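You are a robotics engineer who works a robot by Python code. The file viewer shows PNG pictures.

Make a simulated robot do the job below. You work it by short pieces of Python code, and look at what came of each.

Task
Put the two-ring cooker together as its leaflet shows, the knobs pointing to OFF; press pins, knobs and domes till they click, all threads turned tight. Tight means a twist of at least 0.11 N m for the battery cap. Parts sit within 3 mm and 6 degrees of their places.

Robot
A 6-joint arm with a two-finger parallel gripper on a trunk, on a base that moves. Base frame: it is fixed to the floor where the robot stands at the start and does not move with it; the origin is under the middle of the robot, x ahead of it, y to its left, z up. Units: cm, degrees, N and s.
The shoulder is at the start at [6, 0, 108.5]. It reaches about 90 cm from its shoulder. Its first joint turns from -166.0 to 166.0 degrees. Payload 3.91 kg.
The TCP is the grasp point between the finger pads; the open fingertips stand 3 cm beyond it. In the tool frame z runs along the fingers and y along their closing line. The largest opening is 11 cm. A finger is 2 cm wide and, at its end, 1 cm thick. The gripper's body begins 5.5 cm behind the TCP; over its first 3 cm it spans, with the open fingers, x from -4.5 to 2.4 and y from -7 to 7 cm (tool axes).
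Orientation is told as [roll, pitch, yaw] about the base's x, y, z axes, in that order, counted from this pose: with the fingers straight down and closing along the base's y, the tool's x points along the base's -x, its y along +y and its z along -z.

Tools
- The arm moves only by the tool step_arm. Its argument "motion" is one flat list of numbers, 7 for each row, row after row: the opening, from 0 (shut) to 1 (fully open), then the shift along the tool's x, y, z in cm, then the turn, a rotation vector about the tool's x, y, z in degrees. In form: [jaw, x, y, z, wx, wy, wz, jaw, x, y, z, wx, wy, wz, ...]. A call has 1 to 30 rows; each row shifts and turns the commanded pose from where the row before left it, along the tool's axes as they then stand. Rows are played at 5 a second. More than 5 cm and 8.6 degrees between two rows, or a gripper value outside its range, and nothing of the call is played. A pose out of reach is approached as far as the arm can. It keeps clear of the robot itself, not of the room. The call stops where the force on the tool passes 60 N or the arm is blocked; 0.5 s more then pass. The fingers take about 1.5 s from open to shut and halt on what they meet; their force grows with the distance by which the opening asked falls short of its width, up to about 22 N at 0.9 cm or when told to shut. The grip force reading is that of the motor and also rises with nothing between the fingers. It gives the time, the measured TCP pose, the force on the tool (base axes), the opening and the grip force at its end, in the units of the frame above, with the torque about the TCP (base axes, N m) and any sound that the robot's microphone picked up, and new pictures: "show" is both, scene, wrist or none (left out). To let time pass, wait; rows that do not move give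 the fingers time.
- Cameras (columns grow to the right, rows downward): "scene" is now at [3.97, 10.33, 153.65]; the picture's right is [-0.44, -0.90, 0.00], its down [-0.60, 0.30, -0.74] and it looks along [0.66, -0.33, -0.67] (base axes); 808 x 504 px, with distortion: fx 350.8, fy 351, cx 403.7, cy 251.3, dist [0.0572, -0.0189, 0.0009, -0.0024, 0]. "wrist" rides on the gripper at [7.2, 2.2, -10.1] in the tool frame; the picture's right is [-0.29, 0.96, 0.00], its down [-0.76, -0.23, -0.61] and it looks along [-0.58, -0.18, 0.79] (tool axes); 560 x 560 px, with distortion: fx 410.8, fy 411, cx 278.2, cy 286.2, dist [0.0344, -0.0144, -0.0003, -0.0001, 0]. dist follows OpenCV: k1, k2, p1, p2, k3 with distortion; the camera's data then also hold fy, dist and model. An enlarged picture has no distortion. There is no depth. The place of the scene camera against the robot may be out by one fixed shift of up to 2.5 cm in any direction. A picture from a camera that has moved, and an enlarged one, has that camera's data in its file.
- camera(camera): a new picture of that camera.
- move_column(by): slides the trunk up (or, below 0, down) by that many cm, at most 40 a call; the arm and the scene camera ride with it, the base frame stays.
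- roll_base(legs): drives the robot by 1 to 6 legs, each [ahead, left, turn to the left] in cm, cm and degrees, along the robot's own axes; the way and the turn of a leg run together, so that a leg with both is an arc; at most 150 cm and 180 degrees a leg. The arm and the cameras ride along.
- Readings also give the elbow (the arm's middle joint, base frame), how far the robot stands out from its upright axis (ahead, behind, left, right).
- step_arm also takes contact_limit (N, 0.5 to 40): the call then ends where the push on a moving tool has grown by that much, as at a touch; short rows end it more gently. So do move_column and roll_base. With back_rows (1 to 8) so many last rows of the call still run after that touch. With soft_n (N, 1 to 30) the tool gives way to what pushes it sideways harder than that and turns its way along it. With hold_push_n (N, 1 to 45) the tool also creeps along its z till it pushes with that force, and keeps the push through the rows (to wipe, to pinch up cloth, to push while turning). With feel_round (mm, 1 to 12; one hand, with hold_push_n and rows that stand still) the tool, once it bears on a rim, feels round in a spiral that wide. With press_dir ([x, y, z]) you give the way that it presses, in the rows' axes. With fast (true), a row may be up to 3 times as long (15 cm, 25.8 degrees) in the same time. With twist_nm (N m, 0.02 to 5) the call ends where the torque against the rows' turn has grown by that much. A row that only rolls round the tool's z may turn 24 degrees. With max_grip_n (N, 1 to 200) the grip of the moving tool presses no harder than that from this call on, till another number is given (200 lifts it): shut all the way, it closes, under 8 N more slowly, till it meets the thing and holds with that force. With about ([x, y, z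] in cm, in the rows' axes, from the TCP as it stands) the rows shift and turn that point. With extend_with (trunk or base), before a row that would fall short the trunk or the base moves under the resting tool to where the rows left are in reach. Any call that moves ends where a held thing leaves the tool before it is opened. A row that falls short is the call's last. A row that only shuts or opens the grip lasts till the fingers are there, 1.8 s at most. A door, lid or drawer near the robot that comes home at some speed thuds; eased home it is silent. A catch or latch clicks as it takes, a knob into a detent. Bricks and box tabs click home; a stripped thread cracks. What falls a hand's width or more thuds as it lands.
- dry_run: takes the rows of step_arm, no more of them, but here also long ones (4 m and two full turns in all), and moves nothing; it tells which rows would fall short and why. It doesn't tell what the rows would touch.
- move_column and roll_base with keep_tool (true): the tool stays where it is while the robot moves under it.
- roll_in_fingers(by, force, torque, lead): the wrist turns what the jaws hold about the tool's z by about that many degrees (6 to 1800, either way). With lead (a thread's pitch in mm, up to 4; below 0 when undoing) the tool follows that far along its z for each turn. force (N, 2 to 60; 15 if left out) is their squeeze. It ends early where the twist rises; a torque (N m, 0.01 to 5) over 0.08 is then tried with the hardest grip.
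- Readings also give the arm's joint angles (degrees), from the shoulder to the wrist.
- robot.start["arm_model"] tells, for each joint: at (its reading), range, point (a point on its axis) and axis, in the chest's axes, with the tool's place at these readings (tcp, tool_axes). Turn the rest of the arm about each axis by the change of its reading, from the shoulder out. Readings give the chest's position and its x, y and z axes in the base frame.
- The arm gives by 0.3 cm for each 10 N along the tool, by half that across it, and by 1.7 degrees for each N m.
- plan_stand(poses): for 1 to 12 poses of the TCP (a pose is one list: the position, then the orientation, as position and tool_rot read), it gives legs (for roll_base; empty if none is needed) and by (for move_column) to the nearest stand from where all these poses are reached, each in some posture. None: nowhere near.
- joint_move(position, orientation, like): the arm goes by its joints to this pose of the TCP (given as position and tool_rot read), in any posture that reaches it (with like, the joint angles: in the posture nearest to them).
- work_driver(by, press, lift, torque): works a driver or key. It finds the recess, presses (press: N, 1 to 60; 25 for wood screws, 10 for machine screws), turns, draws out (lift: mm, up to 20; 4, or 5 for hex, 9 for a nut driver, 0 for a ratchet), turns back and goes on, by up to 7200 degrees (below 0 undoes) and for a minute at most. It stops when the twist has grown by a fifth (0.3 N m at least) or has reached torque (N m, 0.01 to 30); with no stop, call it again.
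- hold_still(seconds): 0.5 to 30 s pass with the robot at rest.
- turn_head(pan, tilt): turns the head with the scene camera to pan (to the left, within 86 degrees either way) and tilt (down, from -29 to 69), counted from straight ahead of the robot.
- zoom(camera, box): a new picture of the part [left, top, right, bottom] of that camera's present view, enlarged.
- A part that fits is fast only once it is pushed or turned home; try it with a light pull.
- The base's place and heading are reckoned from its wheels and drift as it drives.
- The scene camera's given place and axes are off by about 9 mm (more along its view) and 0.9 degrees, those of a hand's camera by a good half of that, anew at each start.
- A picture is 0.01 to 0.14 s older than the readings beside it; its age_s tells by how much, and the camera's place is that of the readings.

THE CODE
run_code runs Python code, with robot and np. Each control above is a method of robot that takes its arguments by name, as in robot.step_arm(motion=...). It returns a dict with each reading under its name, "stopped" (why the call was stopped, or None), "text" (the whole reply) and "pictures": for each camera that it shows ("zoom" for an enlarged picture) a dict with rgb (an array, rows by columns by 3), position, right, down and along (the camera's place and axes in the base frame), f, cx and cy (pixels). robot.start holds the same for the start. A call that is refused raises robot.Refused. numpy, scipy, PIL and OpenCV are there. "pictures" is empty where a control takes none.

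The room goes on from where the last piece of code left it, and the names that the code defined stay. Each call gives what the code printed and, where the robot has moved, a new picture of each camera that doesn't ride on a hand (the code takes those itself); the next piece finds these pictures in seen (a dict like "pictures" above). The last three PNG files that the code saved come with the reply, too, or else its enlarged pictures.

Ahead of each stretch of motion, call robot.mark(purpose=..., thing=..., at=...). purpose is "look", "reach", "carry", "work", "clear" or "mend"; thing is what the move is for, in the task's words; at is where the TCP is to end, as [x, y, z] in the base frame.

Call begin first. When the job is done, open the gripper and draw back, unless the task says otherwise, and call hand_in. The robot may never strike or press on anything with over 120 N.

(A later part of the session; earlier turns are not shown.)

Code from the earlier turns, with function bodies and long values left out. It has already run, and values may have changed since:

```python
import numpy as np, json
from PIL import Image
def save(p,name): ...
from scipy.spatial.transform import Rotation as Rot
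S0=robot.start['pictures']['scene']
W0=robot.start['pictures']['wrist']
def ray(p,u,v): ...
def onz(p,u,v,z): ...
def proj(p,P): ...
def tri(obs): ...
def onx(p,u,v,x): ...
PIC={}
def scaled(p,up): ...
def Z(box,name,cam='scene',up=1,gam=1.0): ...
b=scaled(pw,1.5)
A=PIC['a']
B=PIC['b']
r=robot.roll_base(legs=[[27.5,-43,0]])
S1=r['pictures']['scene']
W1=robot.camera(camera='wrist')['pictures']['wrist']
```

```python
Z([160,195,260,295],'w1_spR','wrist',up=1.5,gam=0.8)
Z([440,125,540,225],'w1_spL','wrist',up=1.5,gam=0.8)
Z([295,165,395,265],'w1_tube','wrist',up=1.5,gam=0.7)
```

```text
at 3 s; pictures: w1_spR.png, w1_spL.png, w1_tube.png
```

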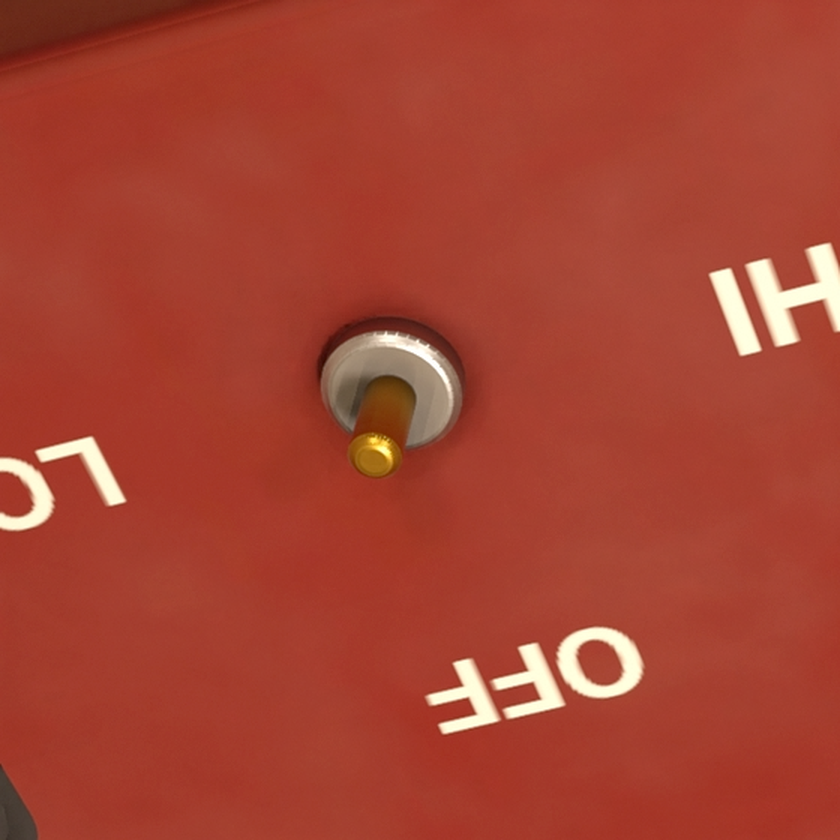

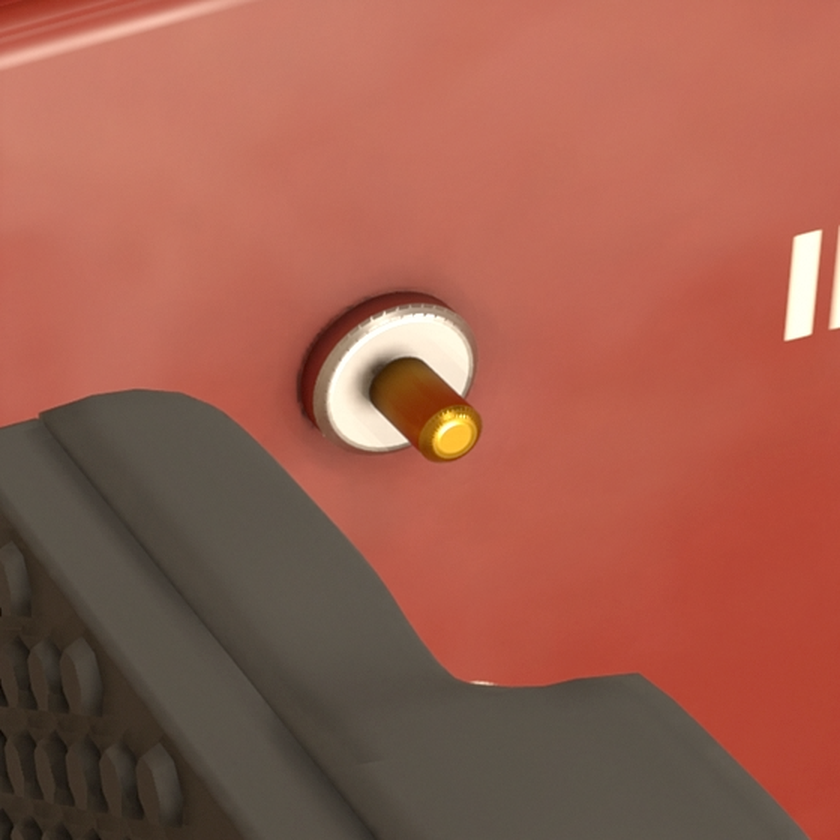

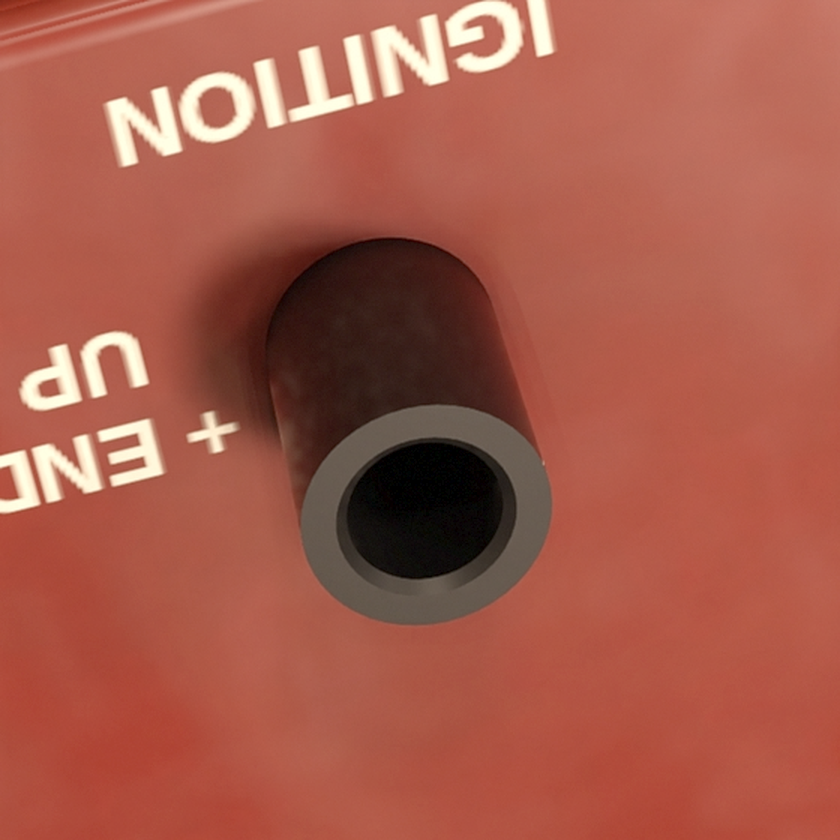

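```python
Z([208,305,308,405],'w1_burR','wrist',up=1.5,gam=0.7)
Z([410,275,530,355],'s1_front',up=1.6,gam=0.8)
Z([370,225,530,310],'s1_bur',up=1.6,gam=0.8)
```

```text
at 3 s; pictures: w1_burR.png, s1_front.png, s1_bur.png
```

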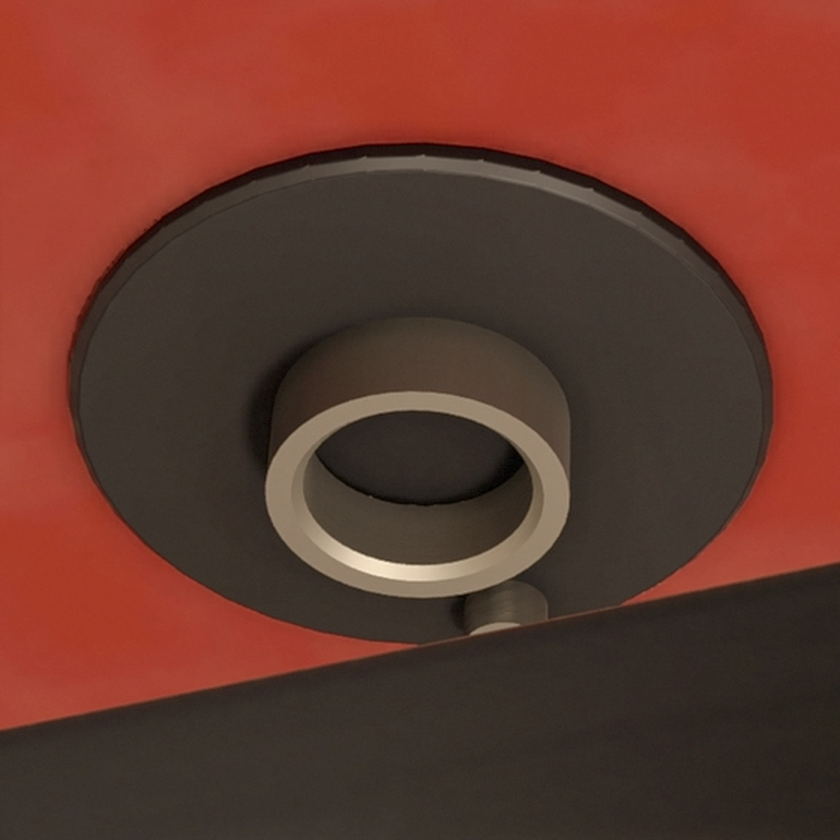

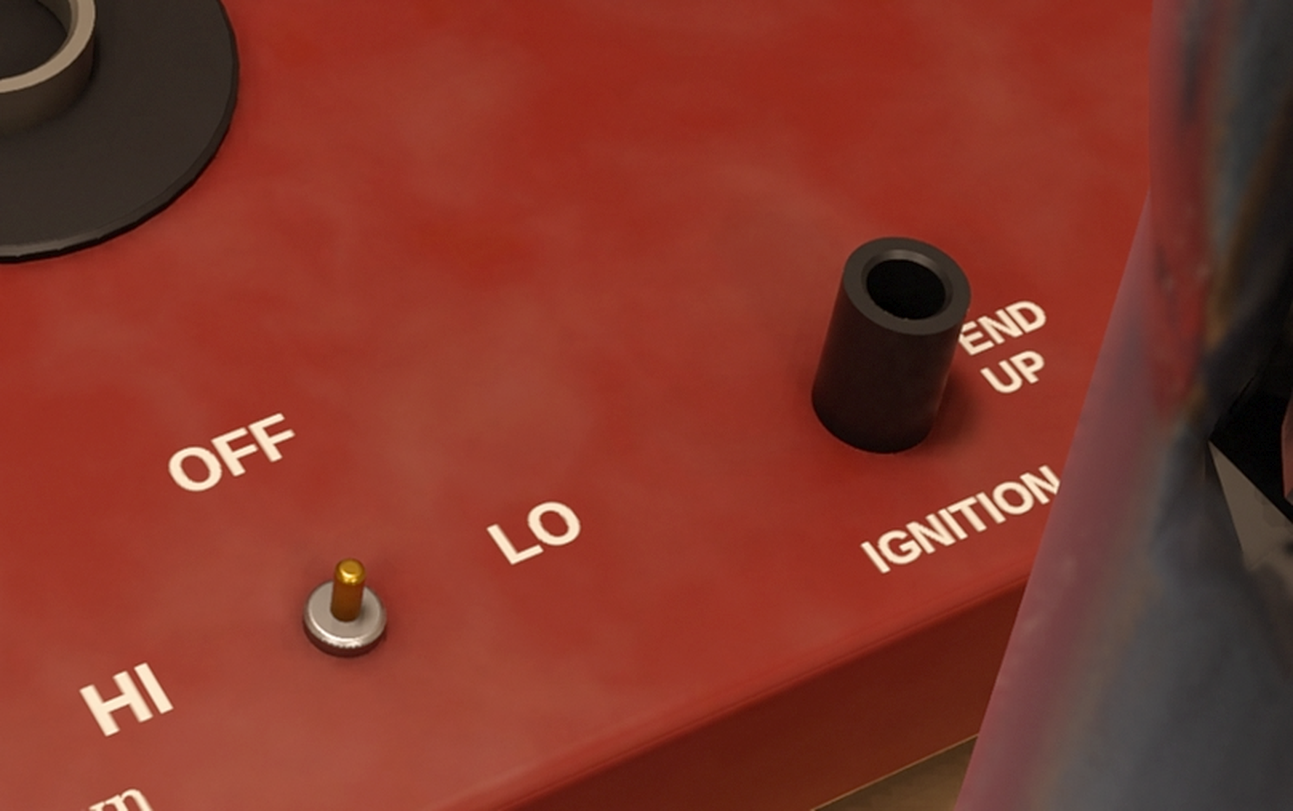

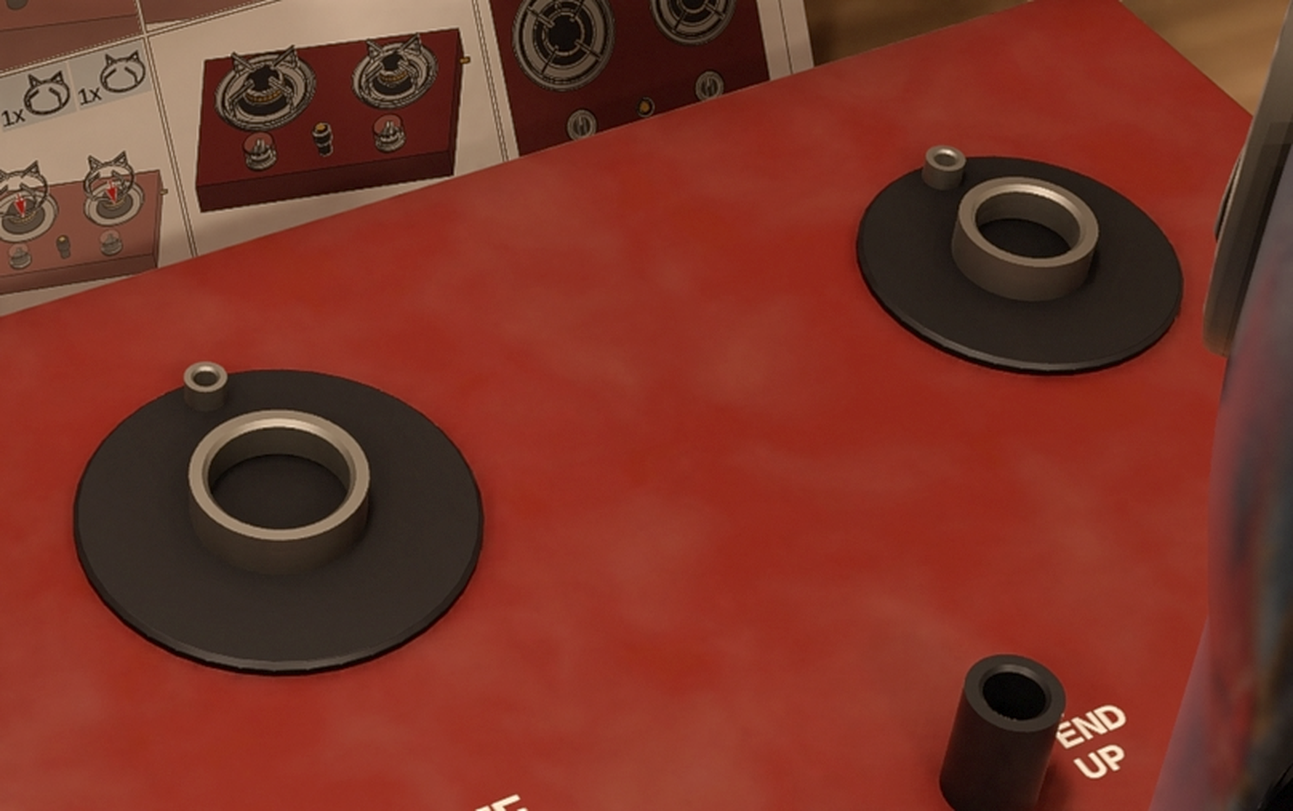

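```python
Z([380,190,480,255],'a',up=1.6,gam=0.7)
Z([340,140,440,205],'b',up=1.6,gam=0.7)
Z([280,320,390,415],'s1_blk',up=1.6,gam=0.8)
```

```text
at 3 s; pictures: a.png, b.png, s1_blk.png
```

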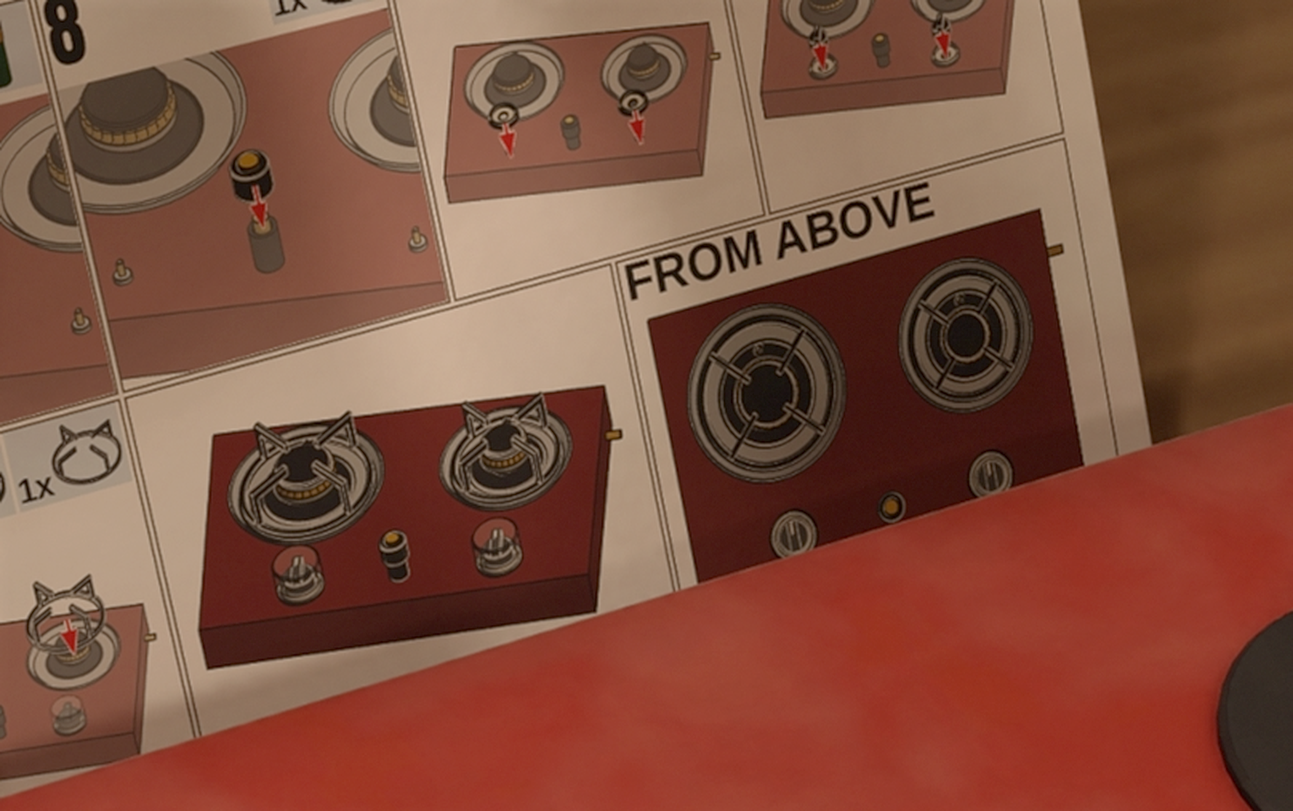

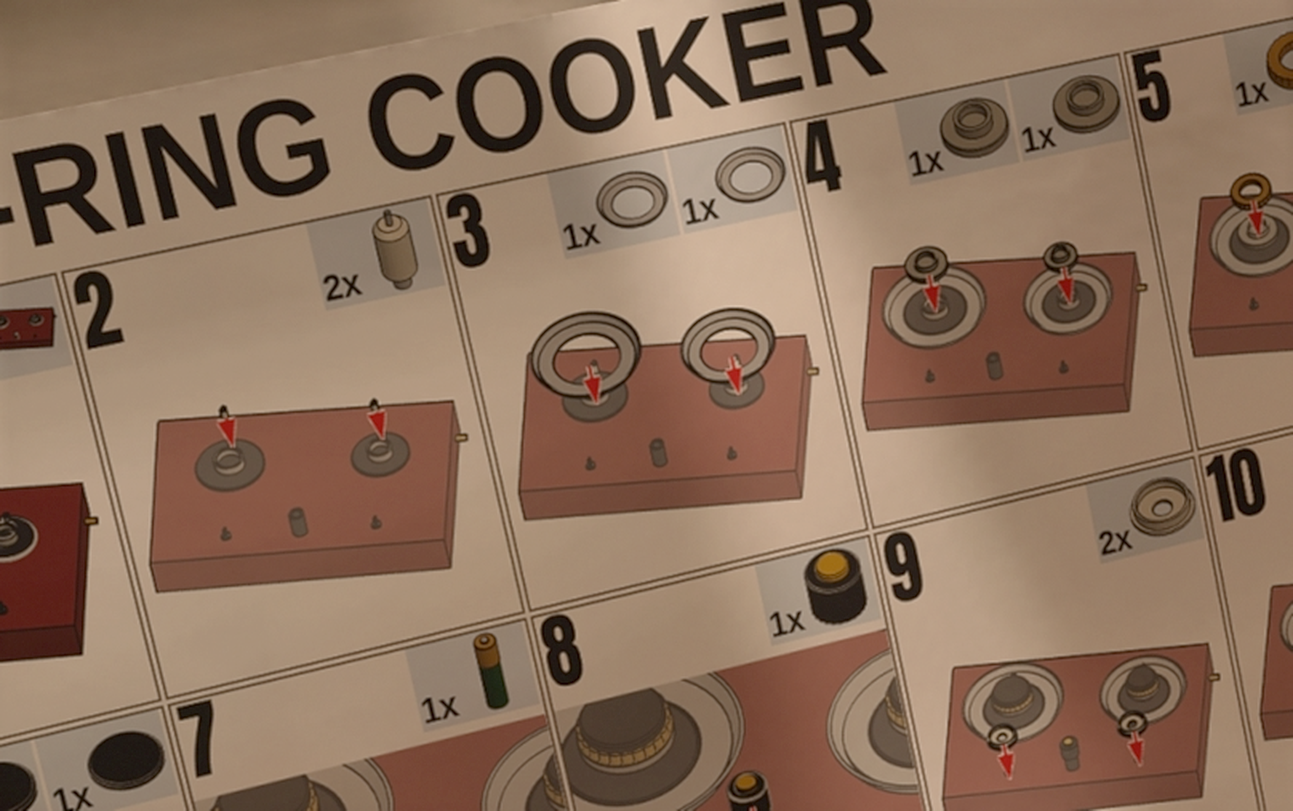

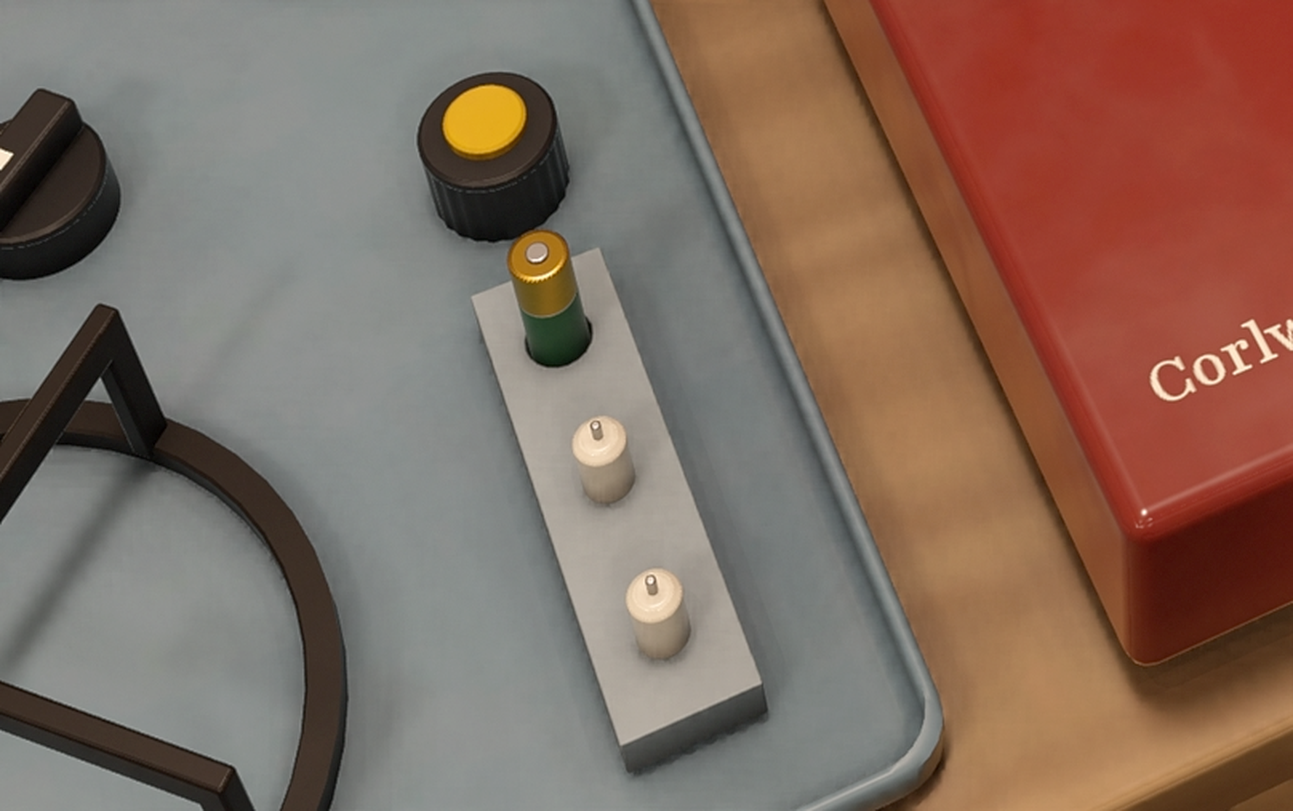

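```python
np.set_printoptions(precision=4,suppress=True)
for p in (W0,W1,S0,S1): print(p['position'],p['right'],p['down'],p['along'])
for i in range(3):
    rr=robot.camera(camera='wrist'); print(rr['pictures']['wrist']['position'],rr['text'],list(rr.keys()))
np.set_printoptions(precision=2,suppress=True)
P=PIC
print('spL tip',tri([(P['w1_spL'],454,438),(P['s1_front'],350,570)]))
print('tube top',tri([(P['w1_tube'],426,515),(P['s1_front'],906,286)]))
print('burR collar top',tri([(P['w1_burR'],418,495),(P['s1_bur'],1028,221)]))
print('N corner',tri([(P['w1_tube'],556,53),(P['s1_front'],884,572)]))
print('pin2 tip',tri([(P['s0blk'],845,573),(P['s1_blk'],651,579)]))
print('pin1 tip',tri([(P['s0blk'],753,471),(P['s1_blk'],596,424)]))
print('bat',tri([(P['s0blk'],671,333),(P['s1_blk'],537,252)]))
print('blk',tri([(P['s0blk'],820,724),(P['s1_blk'],621,747)]),tri([(P['s0blk'],939,686),(P['s1_blk'],762,684)]),tri([(P['s0blk'],820,768),(P['s1_blk'],629,773)]))
```

```text
[ 19.15 -27.62 127.08] [0.2912 0.9567 0.0021] [ 0.7584 -0.2322  0.609 ] [ 0.583  -0.1757 -0.7932]
[ 47.22 -71.65 127.34] [0.2895 0.9572 0.0008] [ 0.7601 -0.2304  0.6076] [ 0.5818 -0.1753 -0.7943]
[  3.97  10.33 153.65] [-0.4443 -0.8959  0.    ] [-0.6038  0.2994 -0.7388] [ 0.6619 -0.3282 -0.6739]
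[ 32.05 -33.63 153.65] [-0.4424 -0.8968  0.0002] [-0.6043  0.298  -0.7389] [ 0.6626 -0.327  -0.6738]
[ 47.22 -71.65 127.34] taken ['stopped', 'text', 'taken', 'pictures']
[ 47.22 -71.65 127.34] taken ['stopped', 'text', 'taken', 'pictures']
[ 47.22 -71.65 127.34] taken ['stopped', 'text', 'taken', 'pictures']
spL tip (array([ 65.63, -58.47,  94.55]), [0.08, 0.08])
tube top (array([ 65.23, -71.13,  96.86]), [0.08, 0.08])
burR collar top (array([ 81.69, -84.57,  94.58]), [0.15, 0.15])
N corner (array([ 62.1 , -68.77,  93.09]), [0.31, 0.31])
pin2 tip (array([ 66.43, -36.36,  89.64]), [0.06, 0.06])
pin1 tip (array([ 70.51, -36.4 ,  89.69]), [0.06, 0.06])
bat (array([ 74.54, -36.44,  91.01]), [0.09, 0.09])
blk (array([ 64.3 , -34.63,  87.38]), [0.02, 0.02]) (array([ 64.34, -37.88,  87.23]), [0.02, 0.02]) (array([ 64.22, -34.66,  86.13]), [0.07, 0.07])
at 3 s; pictures: none, as the robot has not moved
```

```python
def crop(p,box,up,name,gam=1.0):
    l,t,r_,b_=[int(x) for x in box]
    q=dict(p); q['rgb']=p['rgb'][t:b_,l:r_]; q['cx']=p['cx']-l; q['cy']=p['cy']-t
    q=scaled(q,up); PIC[name]=q
    Image.fromarray((255*(q['rgb']/255.)**gam).astype(np.uint8)).save(name+'.png'); return q
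crop(S0,[440,5,540,65],10,'a'); crop(S1,[350,45,450,125],10,'b')
Z([250,225,330,290],'c',up=1.6,gam=0.7)
```

```text
at 3 s; pictures: a.png, b.png, c.png
```

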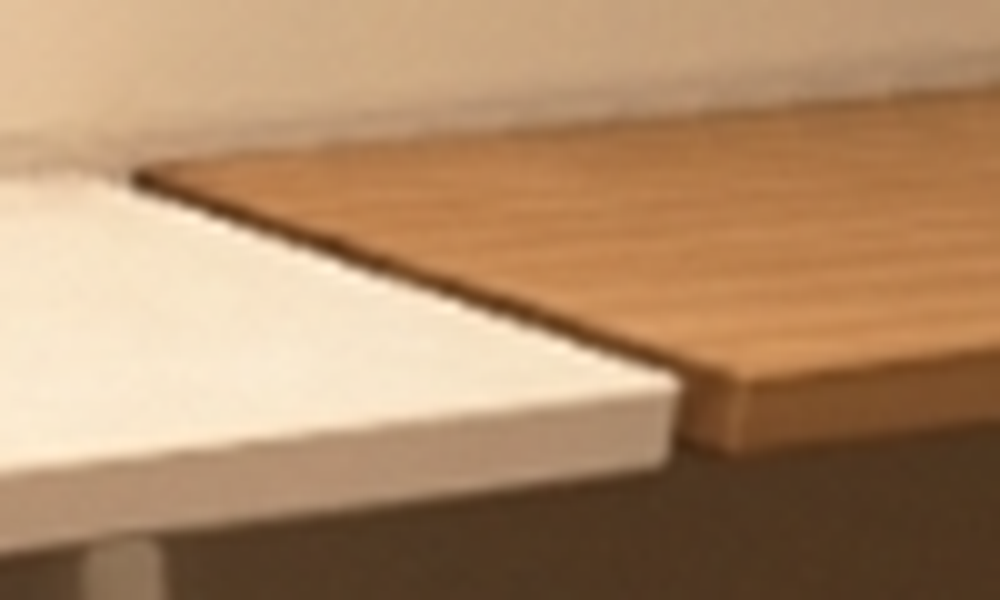

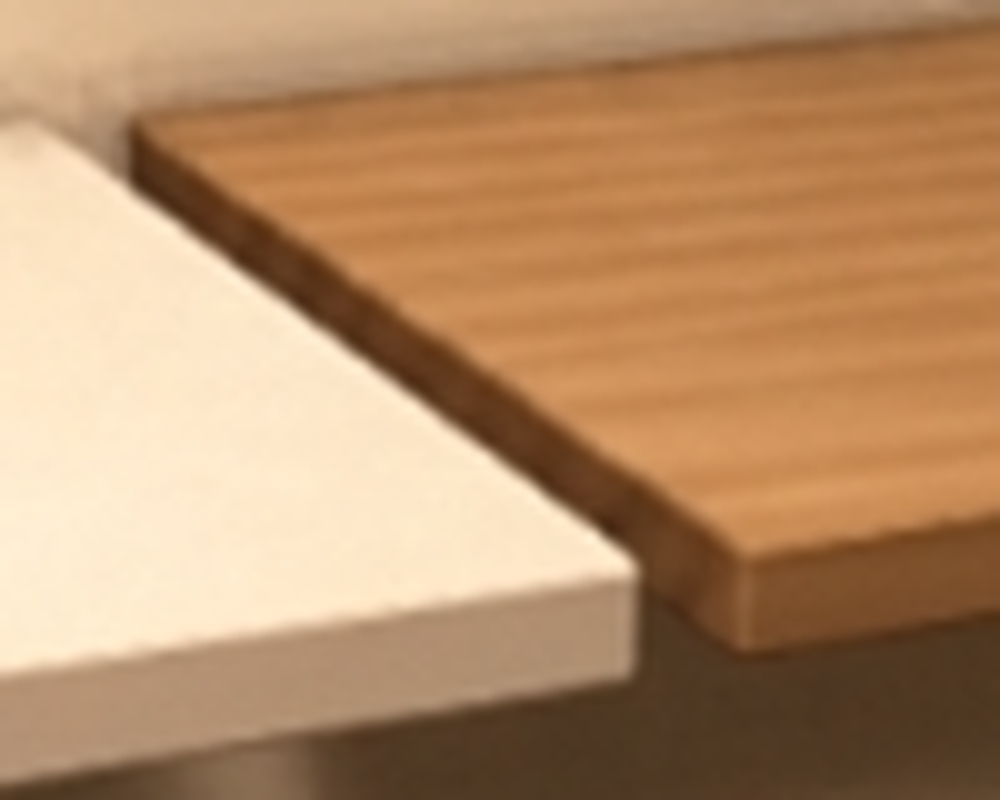

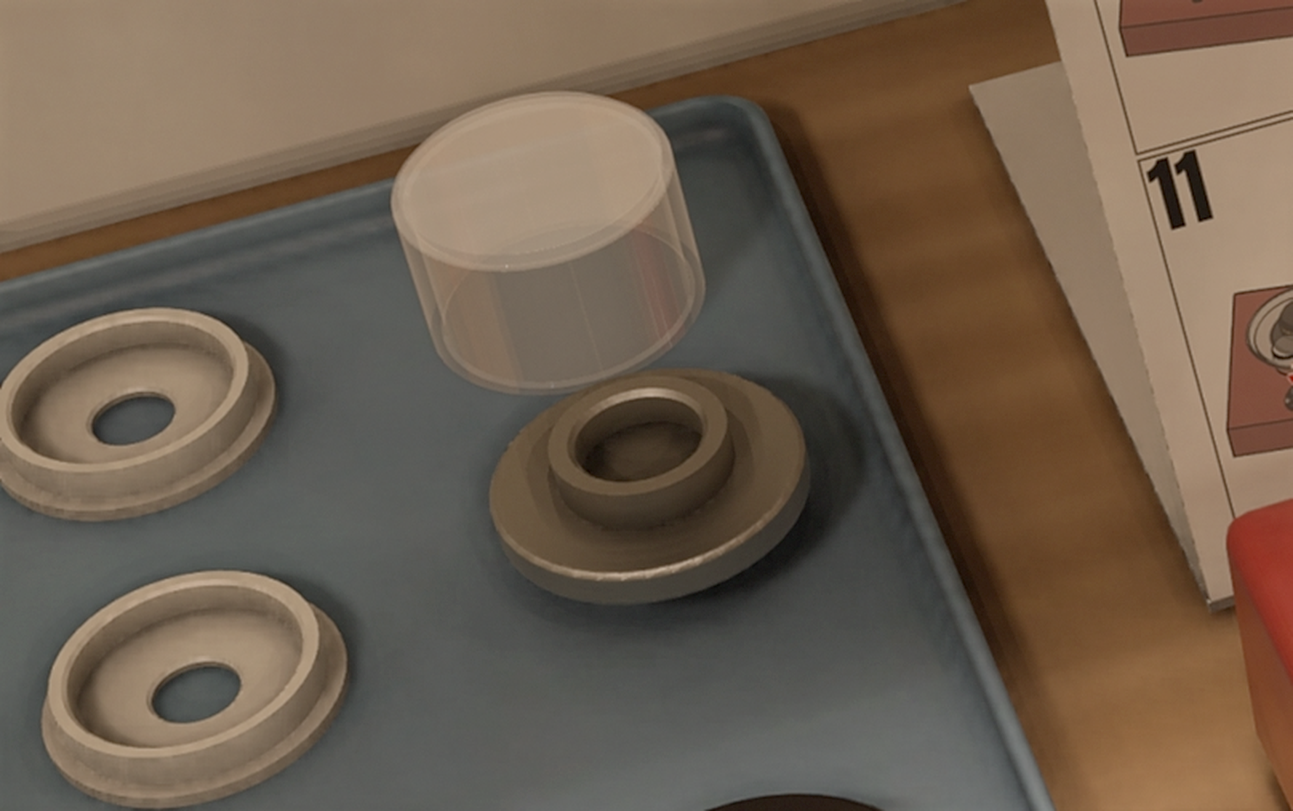

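```python
A=PIC['a'];B=PIC['b']; PIC['s1_far']=PIC['c']
print('wood front top',tri([(A,740,380),(B,745,560)]),'bottom',tri([(A,733,458),(B,742,655)]))
print('white front top',tri([(A,681,380),(B,638,568)]),'bottom',tri([(A,670,464),(B,633,675)]))
print('wood back',tri([(A,135,168),(B,133,120)]))
print('wood right front',tri([(S0,711,17),(S1,718,51)]))
print('leaflet top',tri([(S0,412,94),(S1,305,157)]),tri([(S0,513,79),(S1,454,128)]))
Z([175,245,285,335],'s1_mid',up=1.6,gam=0.7)
Z([175,285,325,375],'s1_mid2',up=1.6,gam=0.7)
Z([55,255,200,410],'s1_left',up=1.6,gam=0.7)
```

```text
wood front top (array([ 91.65, -67.43, 129.57]), [0.14, 0.14]) bottom (array([ 91.33, -67.33, 127.85]), [0.26, 0.26])
white front top (array([ 91.21, -64.93, 129.93]), [0.17, 0.17]) bottom (array([ 90.91, -64.75, 128.06]), [0.24, 0.24])
wood back (array([123.65, -67.73, 129.76]), [0.19, 0.19])
wood right front (array([  89.19, -151.9 ,  128.85]), [0.18, 0.18])
leaflet top (array([113.54, -47.14, 112.51]), [0.08, 0.08]) (array([114.43, -90.66, 111.15]), [0.24, 0.24])
at 3 s; pictures: s1_mid.png, s1_mid2.png, s1_left.png
```

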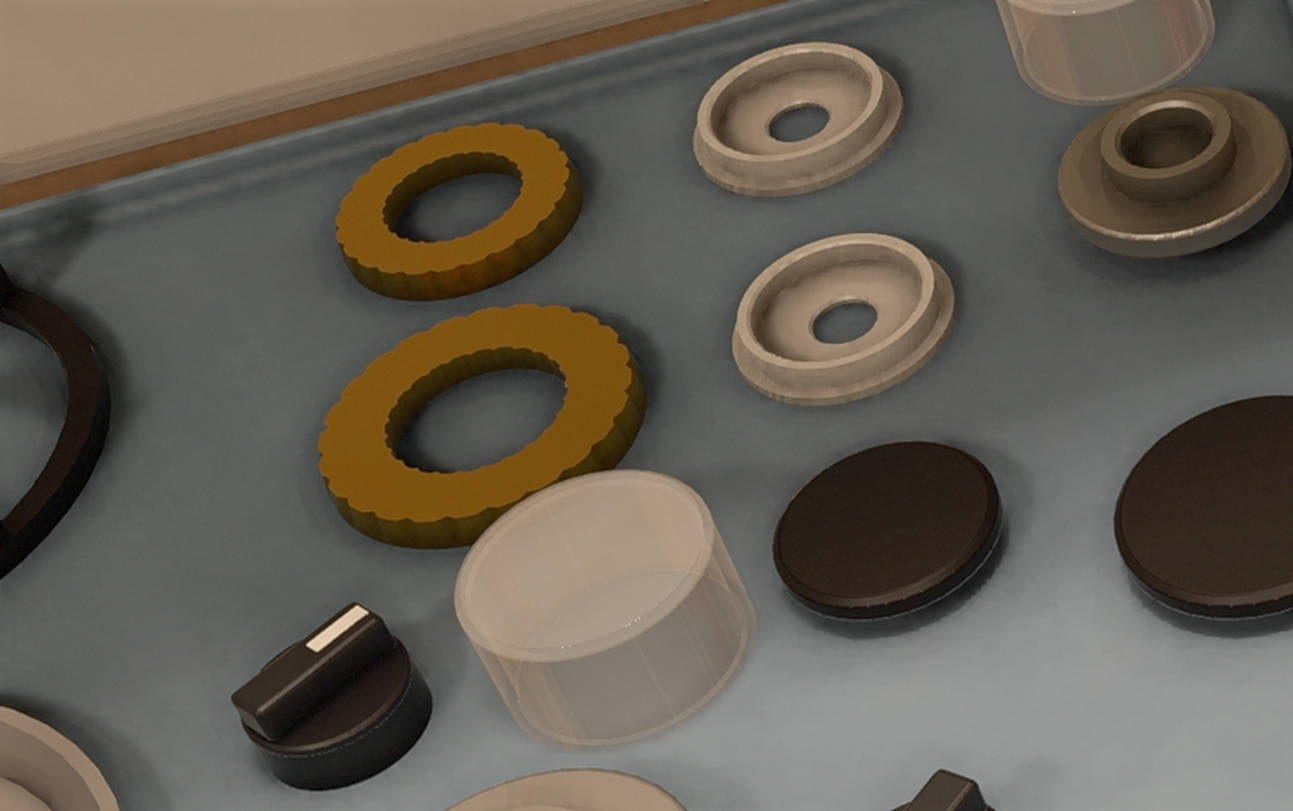

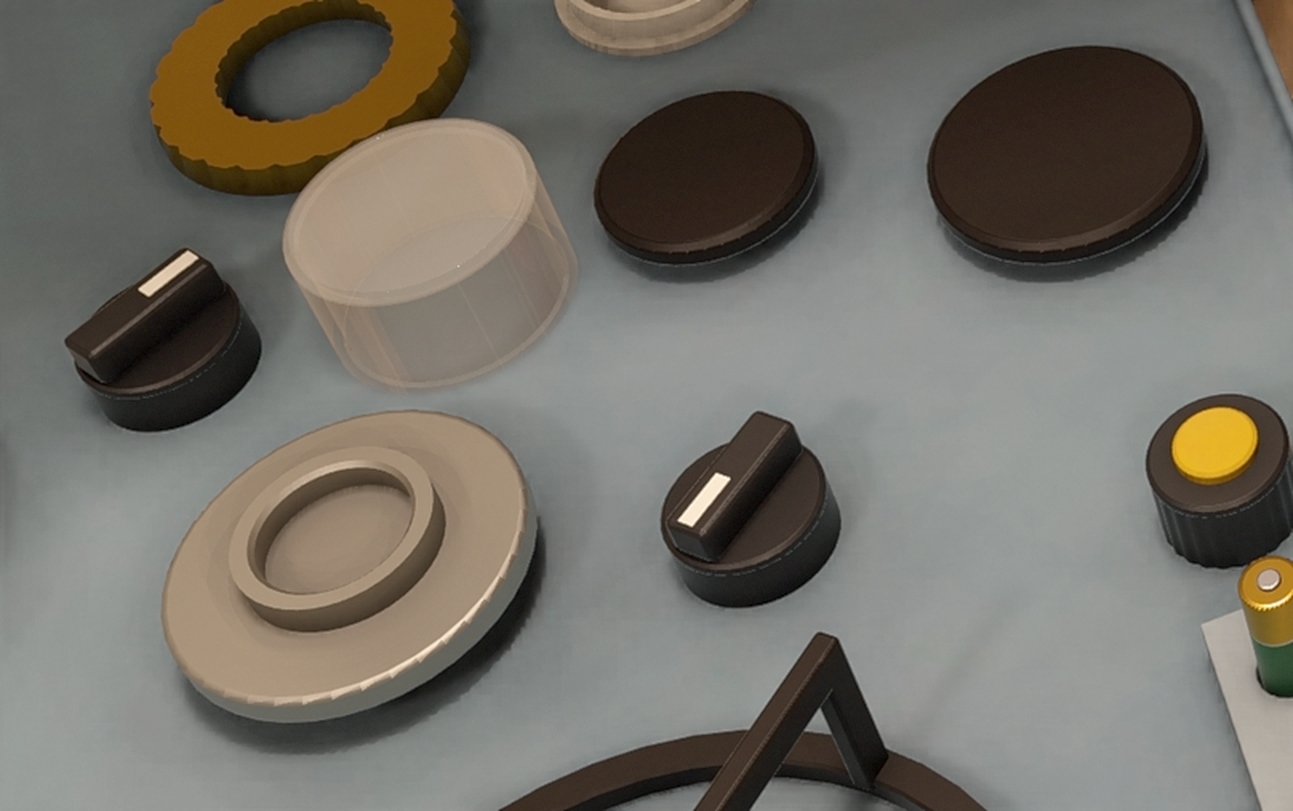

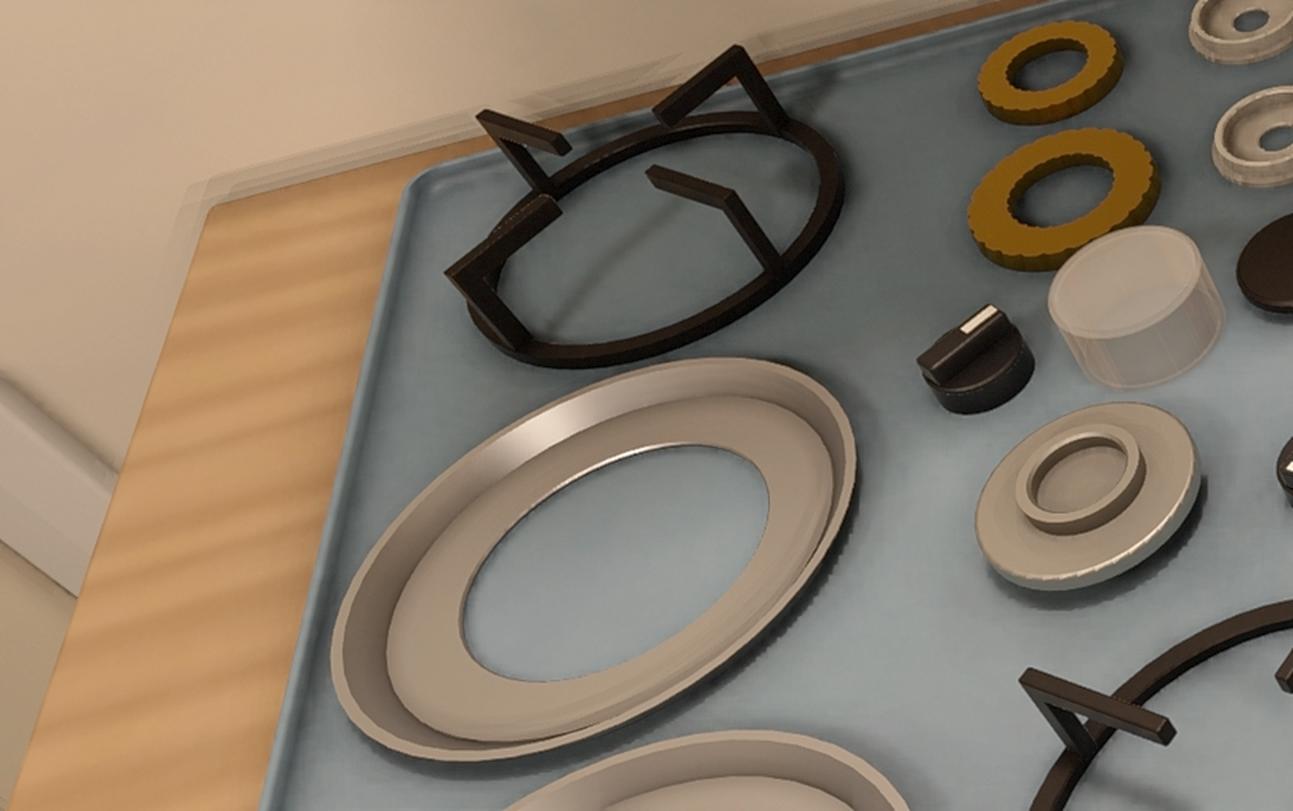

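```python
R0=np.diag([-1.,1,-1])
def Rof(rpy): return Rot.from_euler('xyz',rpy,degrees=True).as_matrix()@R0
def rpyof(R): return Rot.from_matrix(R@R0.T).as_euler('xyz',degrees=True)
LAST=r
def camR(p): return np.stack([p['right'],p['down'],p['along']],1)
for p,rd in ((W0,robot.start),(W1,r)):
    R=Rof(rd['tool_rot']); print(R.T@(p['position']-np.array(rd['position']))); print(np.array2string(R.T@camR(p),precision=4))
Z([80,240,200,360],'fA','wrist',up=1.8,gam=0.6)
Z([410,155,530,275],'fB','wrist',up=1.8,gam=0.6)
```

```text
[ 7.16  2.11 -9.93]
[[-0.2895 -0.7588 -0.5833]
 [ 0.9572 -0.2309 -0.1747]
 [-0.0021 -0.609   0.7932]]
[  7.22   2.1  -10.28]
[[-0.2895 -0.7601 -0.5818]
 [ 0.9572 -0.2304 -0.1753]
 [-0.0008 -0.6076  0.7943]]
at 3 s; pictures: fA.png, fB.png
```

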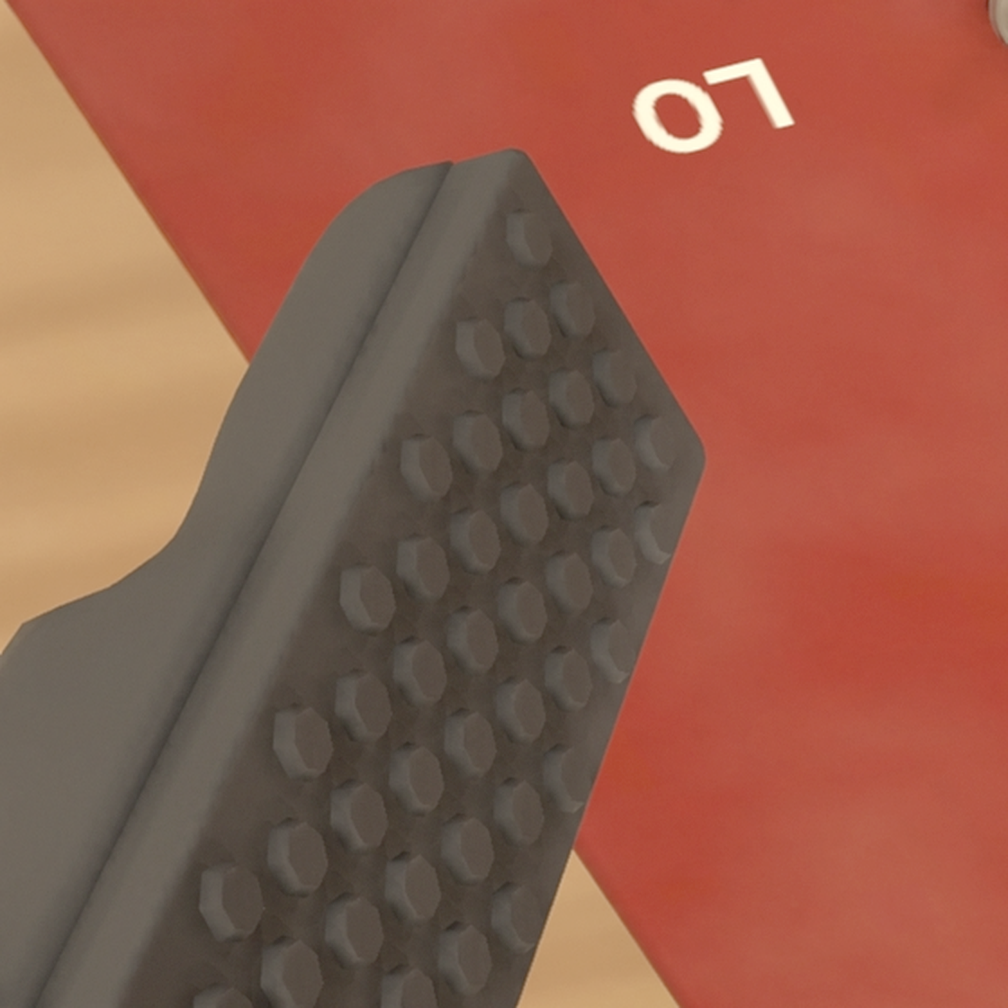

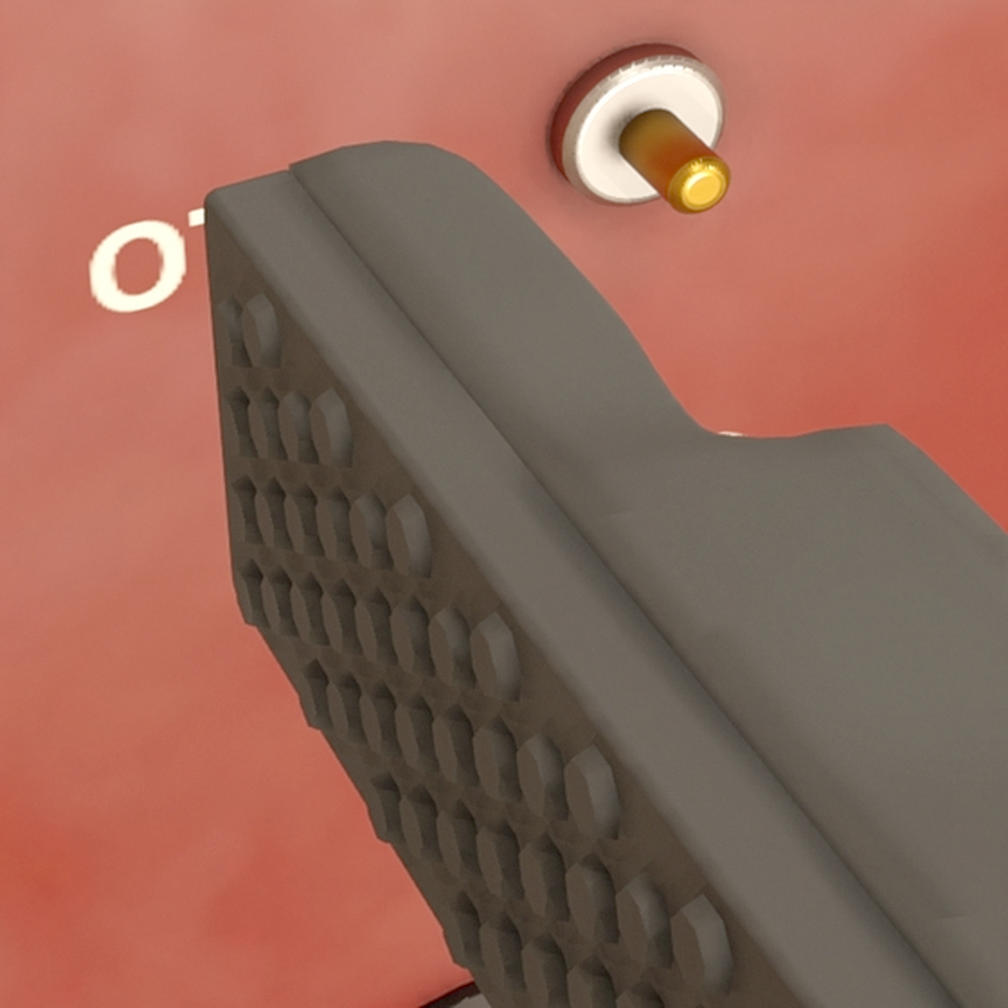

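```python
from scipy.optimize import least_squares
Cn=np.array([7.2,2.15,-10.1])
Rn=Rot.from_matrix(np.array([[-0.2895,-0.7595,-0.5825],[0.9572,-0.2306,-0.175],[-0.0014,-0.6083,0.7937]])).as_matrix()
CAL=dict(c=Cn.copy(),R=Rn.copy())
def intool(p,c=None,R=None):
    q=dict(p); c=CAL['c'] if c is None else c; R=CAL['R'] if R is None else R
    q['position']=c; q['right'],q['down'],q['along']=R.T
    return q
for nm,pt,uv in [('fA',(1,-5.5,3),(520,148)),('fA',(-1,-5.5,3),(707,455)),('fB',(1,5.5,3),(205,192)),('fB',(-1,5.5,3),(233,590))]:
    q=intool(PIC[nm]); o,d=ray(q,*uv)
    print(proj(q,np.array(pt,float)),uv,'on z=3:',onz(q,*uv,3),'on y:',o+d*(pt[1]-o[1])/d[1])
am=robot.start['arm_model']
def FK(q,rd):
    T=np.eye(4)
    for i in range(7):
        ax=np.array(am['axis'][i]); 
        if np.linalg.norm(ax)<.5: continue
        Ri=Rot.from_rotvec(ax/np.linalg.norm(ax)*np.radians(q[i]-am['at'][i])).as_matrix(); pt=np.array(am['point'][i])
        Ti=np.eye(4);Ti[:3,:3]=Ri;Ti[:3,3]=pt-Ri@pt; T=T@Ti
    pos=T[:3,:3]@np.array(am['tcp'])+T[:3,3]; R=T[:3,:3]@np.array(am['tool_axes']).T
    Rc=np.array(rd['chest axes']).T
    return Rc@pos+np.array(rd['chest position']),Rc@R
print(FK(r['joint angles'],r)); print(r.keys())
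```

```text
[[411.28  51.36]] (520, 148) on z=3: [ 0.4  -5.29  3.  ] on y: [ 0.2  -5.5   3.38]
[[620.69 393.25]] (707, 455) on z=3: [-1.46 -5.28  3.  ] on y: [-1.72 -5.5   3.4 ]
[[187.09  58.47]] (205, 192) on z=3: [0.43 5.53 3.  ] on y: [0.48 5.5  2.89]
[[221.95 503.32]] (233, 590) on z=3: [-1.44  5.52  3.  ] on y: [-1.39  5.5   2.93]
(array([ 54.49, -73.73, 117.03]), array([[-1., -0.,  0.],
       [-0.,  1., -0.],
       [-0., -0., -1.]]))
dict_keys(['stopped', 'text', 'time', 'position', 'tool_rot', 'wrist_force', 'wrist_torque', 'finger_gap', 'grip_force', 'joint angles', 'elbow', 'trunk travel left (down, up)', 'robot x, y, heading', 'stands out', 'chest position', 'chest axes', 'head pan, tilt', 'pictures'])
at 3 s; pictures: none, as the robot has not moved
```

```python
from scipy.spatial.transform import Slerp
CAL['c']=np.array([7.88,2.08,-10.42])
ST=dict(p=np.array([54.46,-73.75,117.1]),R=Rof([0,0,0.05]),jaw=1.0)
STN=[]   # stations
def fused(r,wp=None):
    ps=[np.array(r['position'])]; Rs=[Rof(r['tool_rot'])]
    if wp is not None:
        Rw=camR(wp)@Rn.T; Rw=Rot.from_matrix(Rw).as_matrix(); Rs.append(Rw); ps.append(wp['position']-Rw@Cn)
    R=Rot.from_matrix(np.array(Rs)).mean().as_matrix()
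    return np.mean(ps,0),R,ps
def mkrows(wps,v=4.0,w=7.5,blend=3.0,ease=True,endrows=0):
    """wps: list of (pos,R or None,jaw or None)"""
    P=[ST['p']];Rs=[ST['R']];J=[ST['jaw']]
    for p,R,j in wps:
        P.append(np.array(p,float));Rs.append(Rs[-1] if R is None else R);J.append(J[-1] if j is None else j)
    P=np.array(P)
    seg=[max(np.linalg.norm(P[i+1]-P[i])/v,np.degrees(Rot.from_matrix(Rs[i].T@Rs[i+1]).magnitude())/w,1e-3) for i in range(len(P)-1)]
    s=np.r_[0,np.cumsum(seg)]; L=s[-1]
    sl=Slerp(s,Rot.from_matrix(np.array(Rs)))
    def lin(t): return np.array([np.interp(t,s,P[:,k]) for k in range(3)])
    def pos(t):
        p=lin(t)
        for i in range(1,len(P)-1):
            h=min(blend/v,seg[i-1]/2,seg[i]/2)
            if abs(t-s[i])<h:
                u=(t-s[i]+h)/(2*h); p=(1-u)**2*lin(s[i]-h)+2*u*(1-u)*P[i]+u*u*lin(s[i]+h)
        return p
    if ease:
        n=max(1,int(np.ceil(L+1.3))) if L>0.3 else 1
        wt=np.ones(n)
        if n>=3: wt[0]=.5; wt[-1]=.35
        if n>=6: wt[1]=.9; wt[-2]=.75
        while L/wt.sum()>1.1: wt=np.insert(wt,len(wt)//2,1.)
    else:
        wt=np.ones(max(1,int(np.ceil(L-1e-6))))
    ts=np.cumsum(wt)/wt.sum()*L; ts[-1]=L
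    rows=[];poses=[];p0,Rp=P[0],Rs[0]
    for t in ts:
        t=min(t,L); p1=pos(t);R1=sl(t).as_matrix()
        rows.append([float(np.clip(np.interp(t,s,J),0,1)),*(Rp.T@(p1-p0)),*np.degrees(Rot.from_matrix(Rp.T@R1).as_rotvec())]);poses.append((p1,R1));p0,Rp=p1,R1
    for i in range(endrows): rows.append([rows[-1][0],0,0,0,0,0,0]);poses.append(poses[-1])
    return rows,poses
def flat(rows): return [float(round(x,4)) for row in rows for x in row]
def short(r):
    ks=['time','position','tool_rot','wrist_force','wrist_torque','finger_gap','grip_force','joint angles','chest position']
    known=set(ks+['elbow','trunk travel left (down, up)','robot x, y, heading','stands out','chest axes','head pan, tilt'])
    extra=[l for l in r['text'].split('\n') if l.split(':')[0] not in known]
    print(' | '.join(f"{k}={r[k]}" for k in ks if k in r),'| stopped',r['stopped'],'|',extra)
def after(r,reset=False):
    global LAST
    LAST=r
    wp=robot.camera(camera='wrist')['pictures']['wrist']
    p,R,ps=fused(r,wp)
    if reset: ST['p'],ST['R']=p,R
    STN.append(dict(p=p,R=R,cmd=(ST['p'].copy(),ST['R'].copy()),r={k:v for k,v in r.items() if k!='pictures'},wp=wp,ps=ps))
    print('stn',len(STN)-1,'cmd',ST['p'],rpyof(ST['R']),'meas',p,rpyof(R))
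    return wp
def go(wps,v=4.0,w=7.5,blend=3.0,ease=True,endrows=0,dry=False,**kw):
    rows,poses=mkrows(wps,v,w,blend,ease,endrows)
    if dry:
        print(len(rows),robot.dry_run(motion=flat(rows[:30]))['text']); return
    for i in range(0,len(rows),30):
        r=robot.step_arm(motion=flat(rows[i:i+30]),**kw)
        if r['stopped']: break
    ST['p'],ST['R']=poses[-1]; ST['jaw']=rows[-1][0]
    short(r); after(r,reset=bool(r['stopped']) or 'hold_push_n' in kw or 'soft_n' in kw); return r
def wcam(p,k=-1,c=None,Rc=None):
    q=dict(p); s=STN[k]; c=CAL['c'] if c is None else c; Rc=CAL['R'] if Rc is None else Rc
    q['position']=s['p']+s['R']@c; q['right'],q['down'],q['along']=(s['R']@Rc).T
    return q
def WZ(Pw,half,name,up=1.6,gam=0.7,tool=False):
    """zoom of wrist camera around a world (or tool) point"""
    q=intool(STN[-1]['wp']) if tool else wcam(STN[-1]['wp'])
    u,v=proj(q,np.array(Pw,float))[0]
    u=np.clip(u,half,560-half);v=np.clip(v,half,560-half)
    p=Z([u-half,v-half,u+half,v+half],name,'wrist',up,gam); p['stn']=len(STN)-1; return p
def SZ(Pw,half,name,up=1.6,gam=0.7):
    q=robot.camera(camera='scene')['pictures']['scene']
    u,v=proj(q,np.array(Pw,float))[0]
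    u=np.clip(u,half*1.6,808-half*1.6);v=np.clip(v,half,504-half)
    p=Z([u-half*1.6,v-half,u+half*1.6,v+half],name,'scene',up,gam); p['stn']=len(STN)-1; return p
def WP(name): return wcam(PIC[name],PIC[name]['stn'])
def Wfull(name,up=1.5,gam=0.8):
    q=scaled(STN[-1]['wp'],up); q['stn']=len(STN)-1; PIC[name]=q
    Image.fromarray((255*(q['rgb']/255.)**gam).astype(np.uint8)).save(name+'.png')
after(r)
for n in ('w1_spR','w1_spL','w1_tube','w1_burR','fA','fB'): PIC[n]['stn']=0
DOWN=Rof([0,0,0])
go([([70.5,-36.4,101],DOWN,0.3)],dry=True)
robot.mark(purpose='reach',thing='pin',at=[70.5,-36.4,90.7])
r=go([([64,-45,110],DOWN,0.5),([70.5,-36.4,100],DOWN,0.3)],blend=8)
Wfull('w')
WZ([70.5,-36.4,89.7],55,'w2_pin1')
```

```text
stn 0 cmd [ 54.46 -73.75 117.1 ] [0.   0.   0.05] meas [ 54.43 -73.78 117.15] [-0.01  0.03 -0.  ]
13 every row is in reach
time=6.9 | position=[70.62, -36.37, 100.02] | tool_rot=[-0.1, 0.1, 0.0] | wrist_force=[-0.6, 0.3, -0.6] | wrist_torque=[0.02, -0.03, -0.01] | finger_gap=3.34 | grip_force=0.1 | joint angles=[-11.6, 23.9, 0.0, 102.6, 0.0, 53.6, 11.6] | chest position=[28.17, -43.94, 108.42] | stopped None | ["joints allow a turn about the tool's z of: [160.0, -180.0]"]
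stn 1 cmd [ 70.5 -36.4 100. ] [0. 0. 0.] meas [ 70.63 -36.37 100.05] [-0.15  0.12  0.06]
at 7 s; pictures: scene, w.png, w2_pin1.png
```

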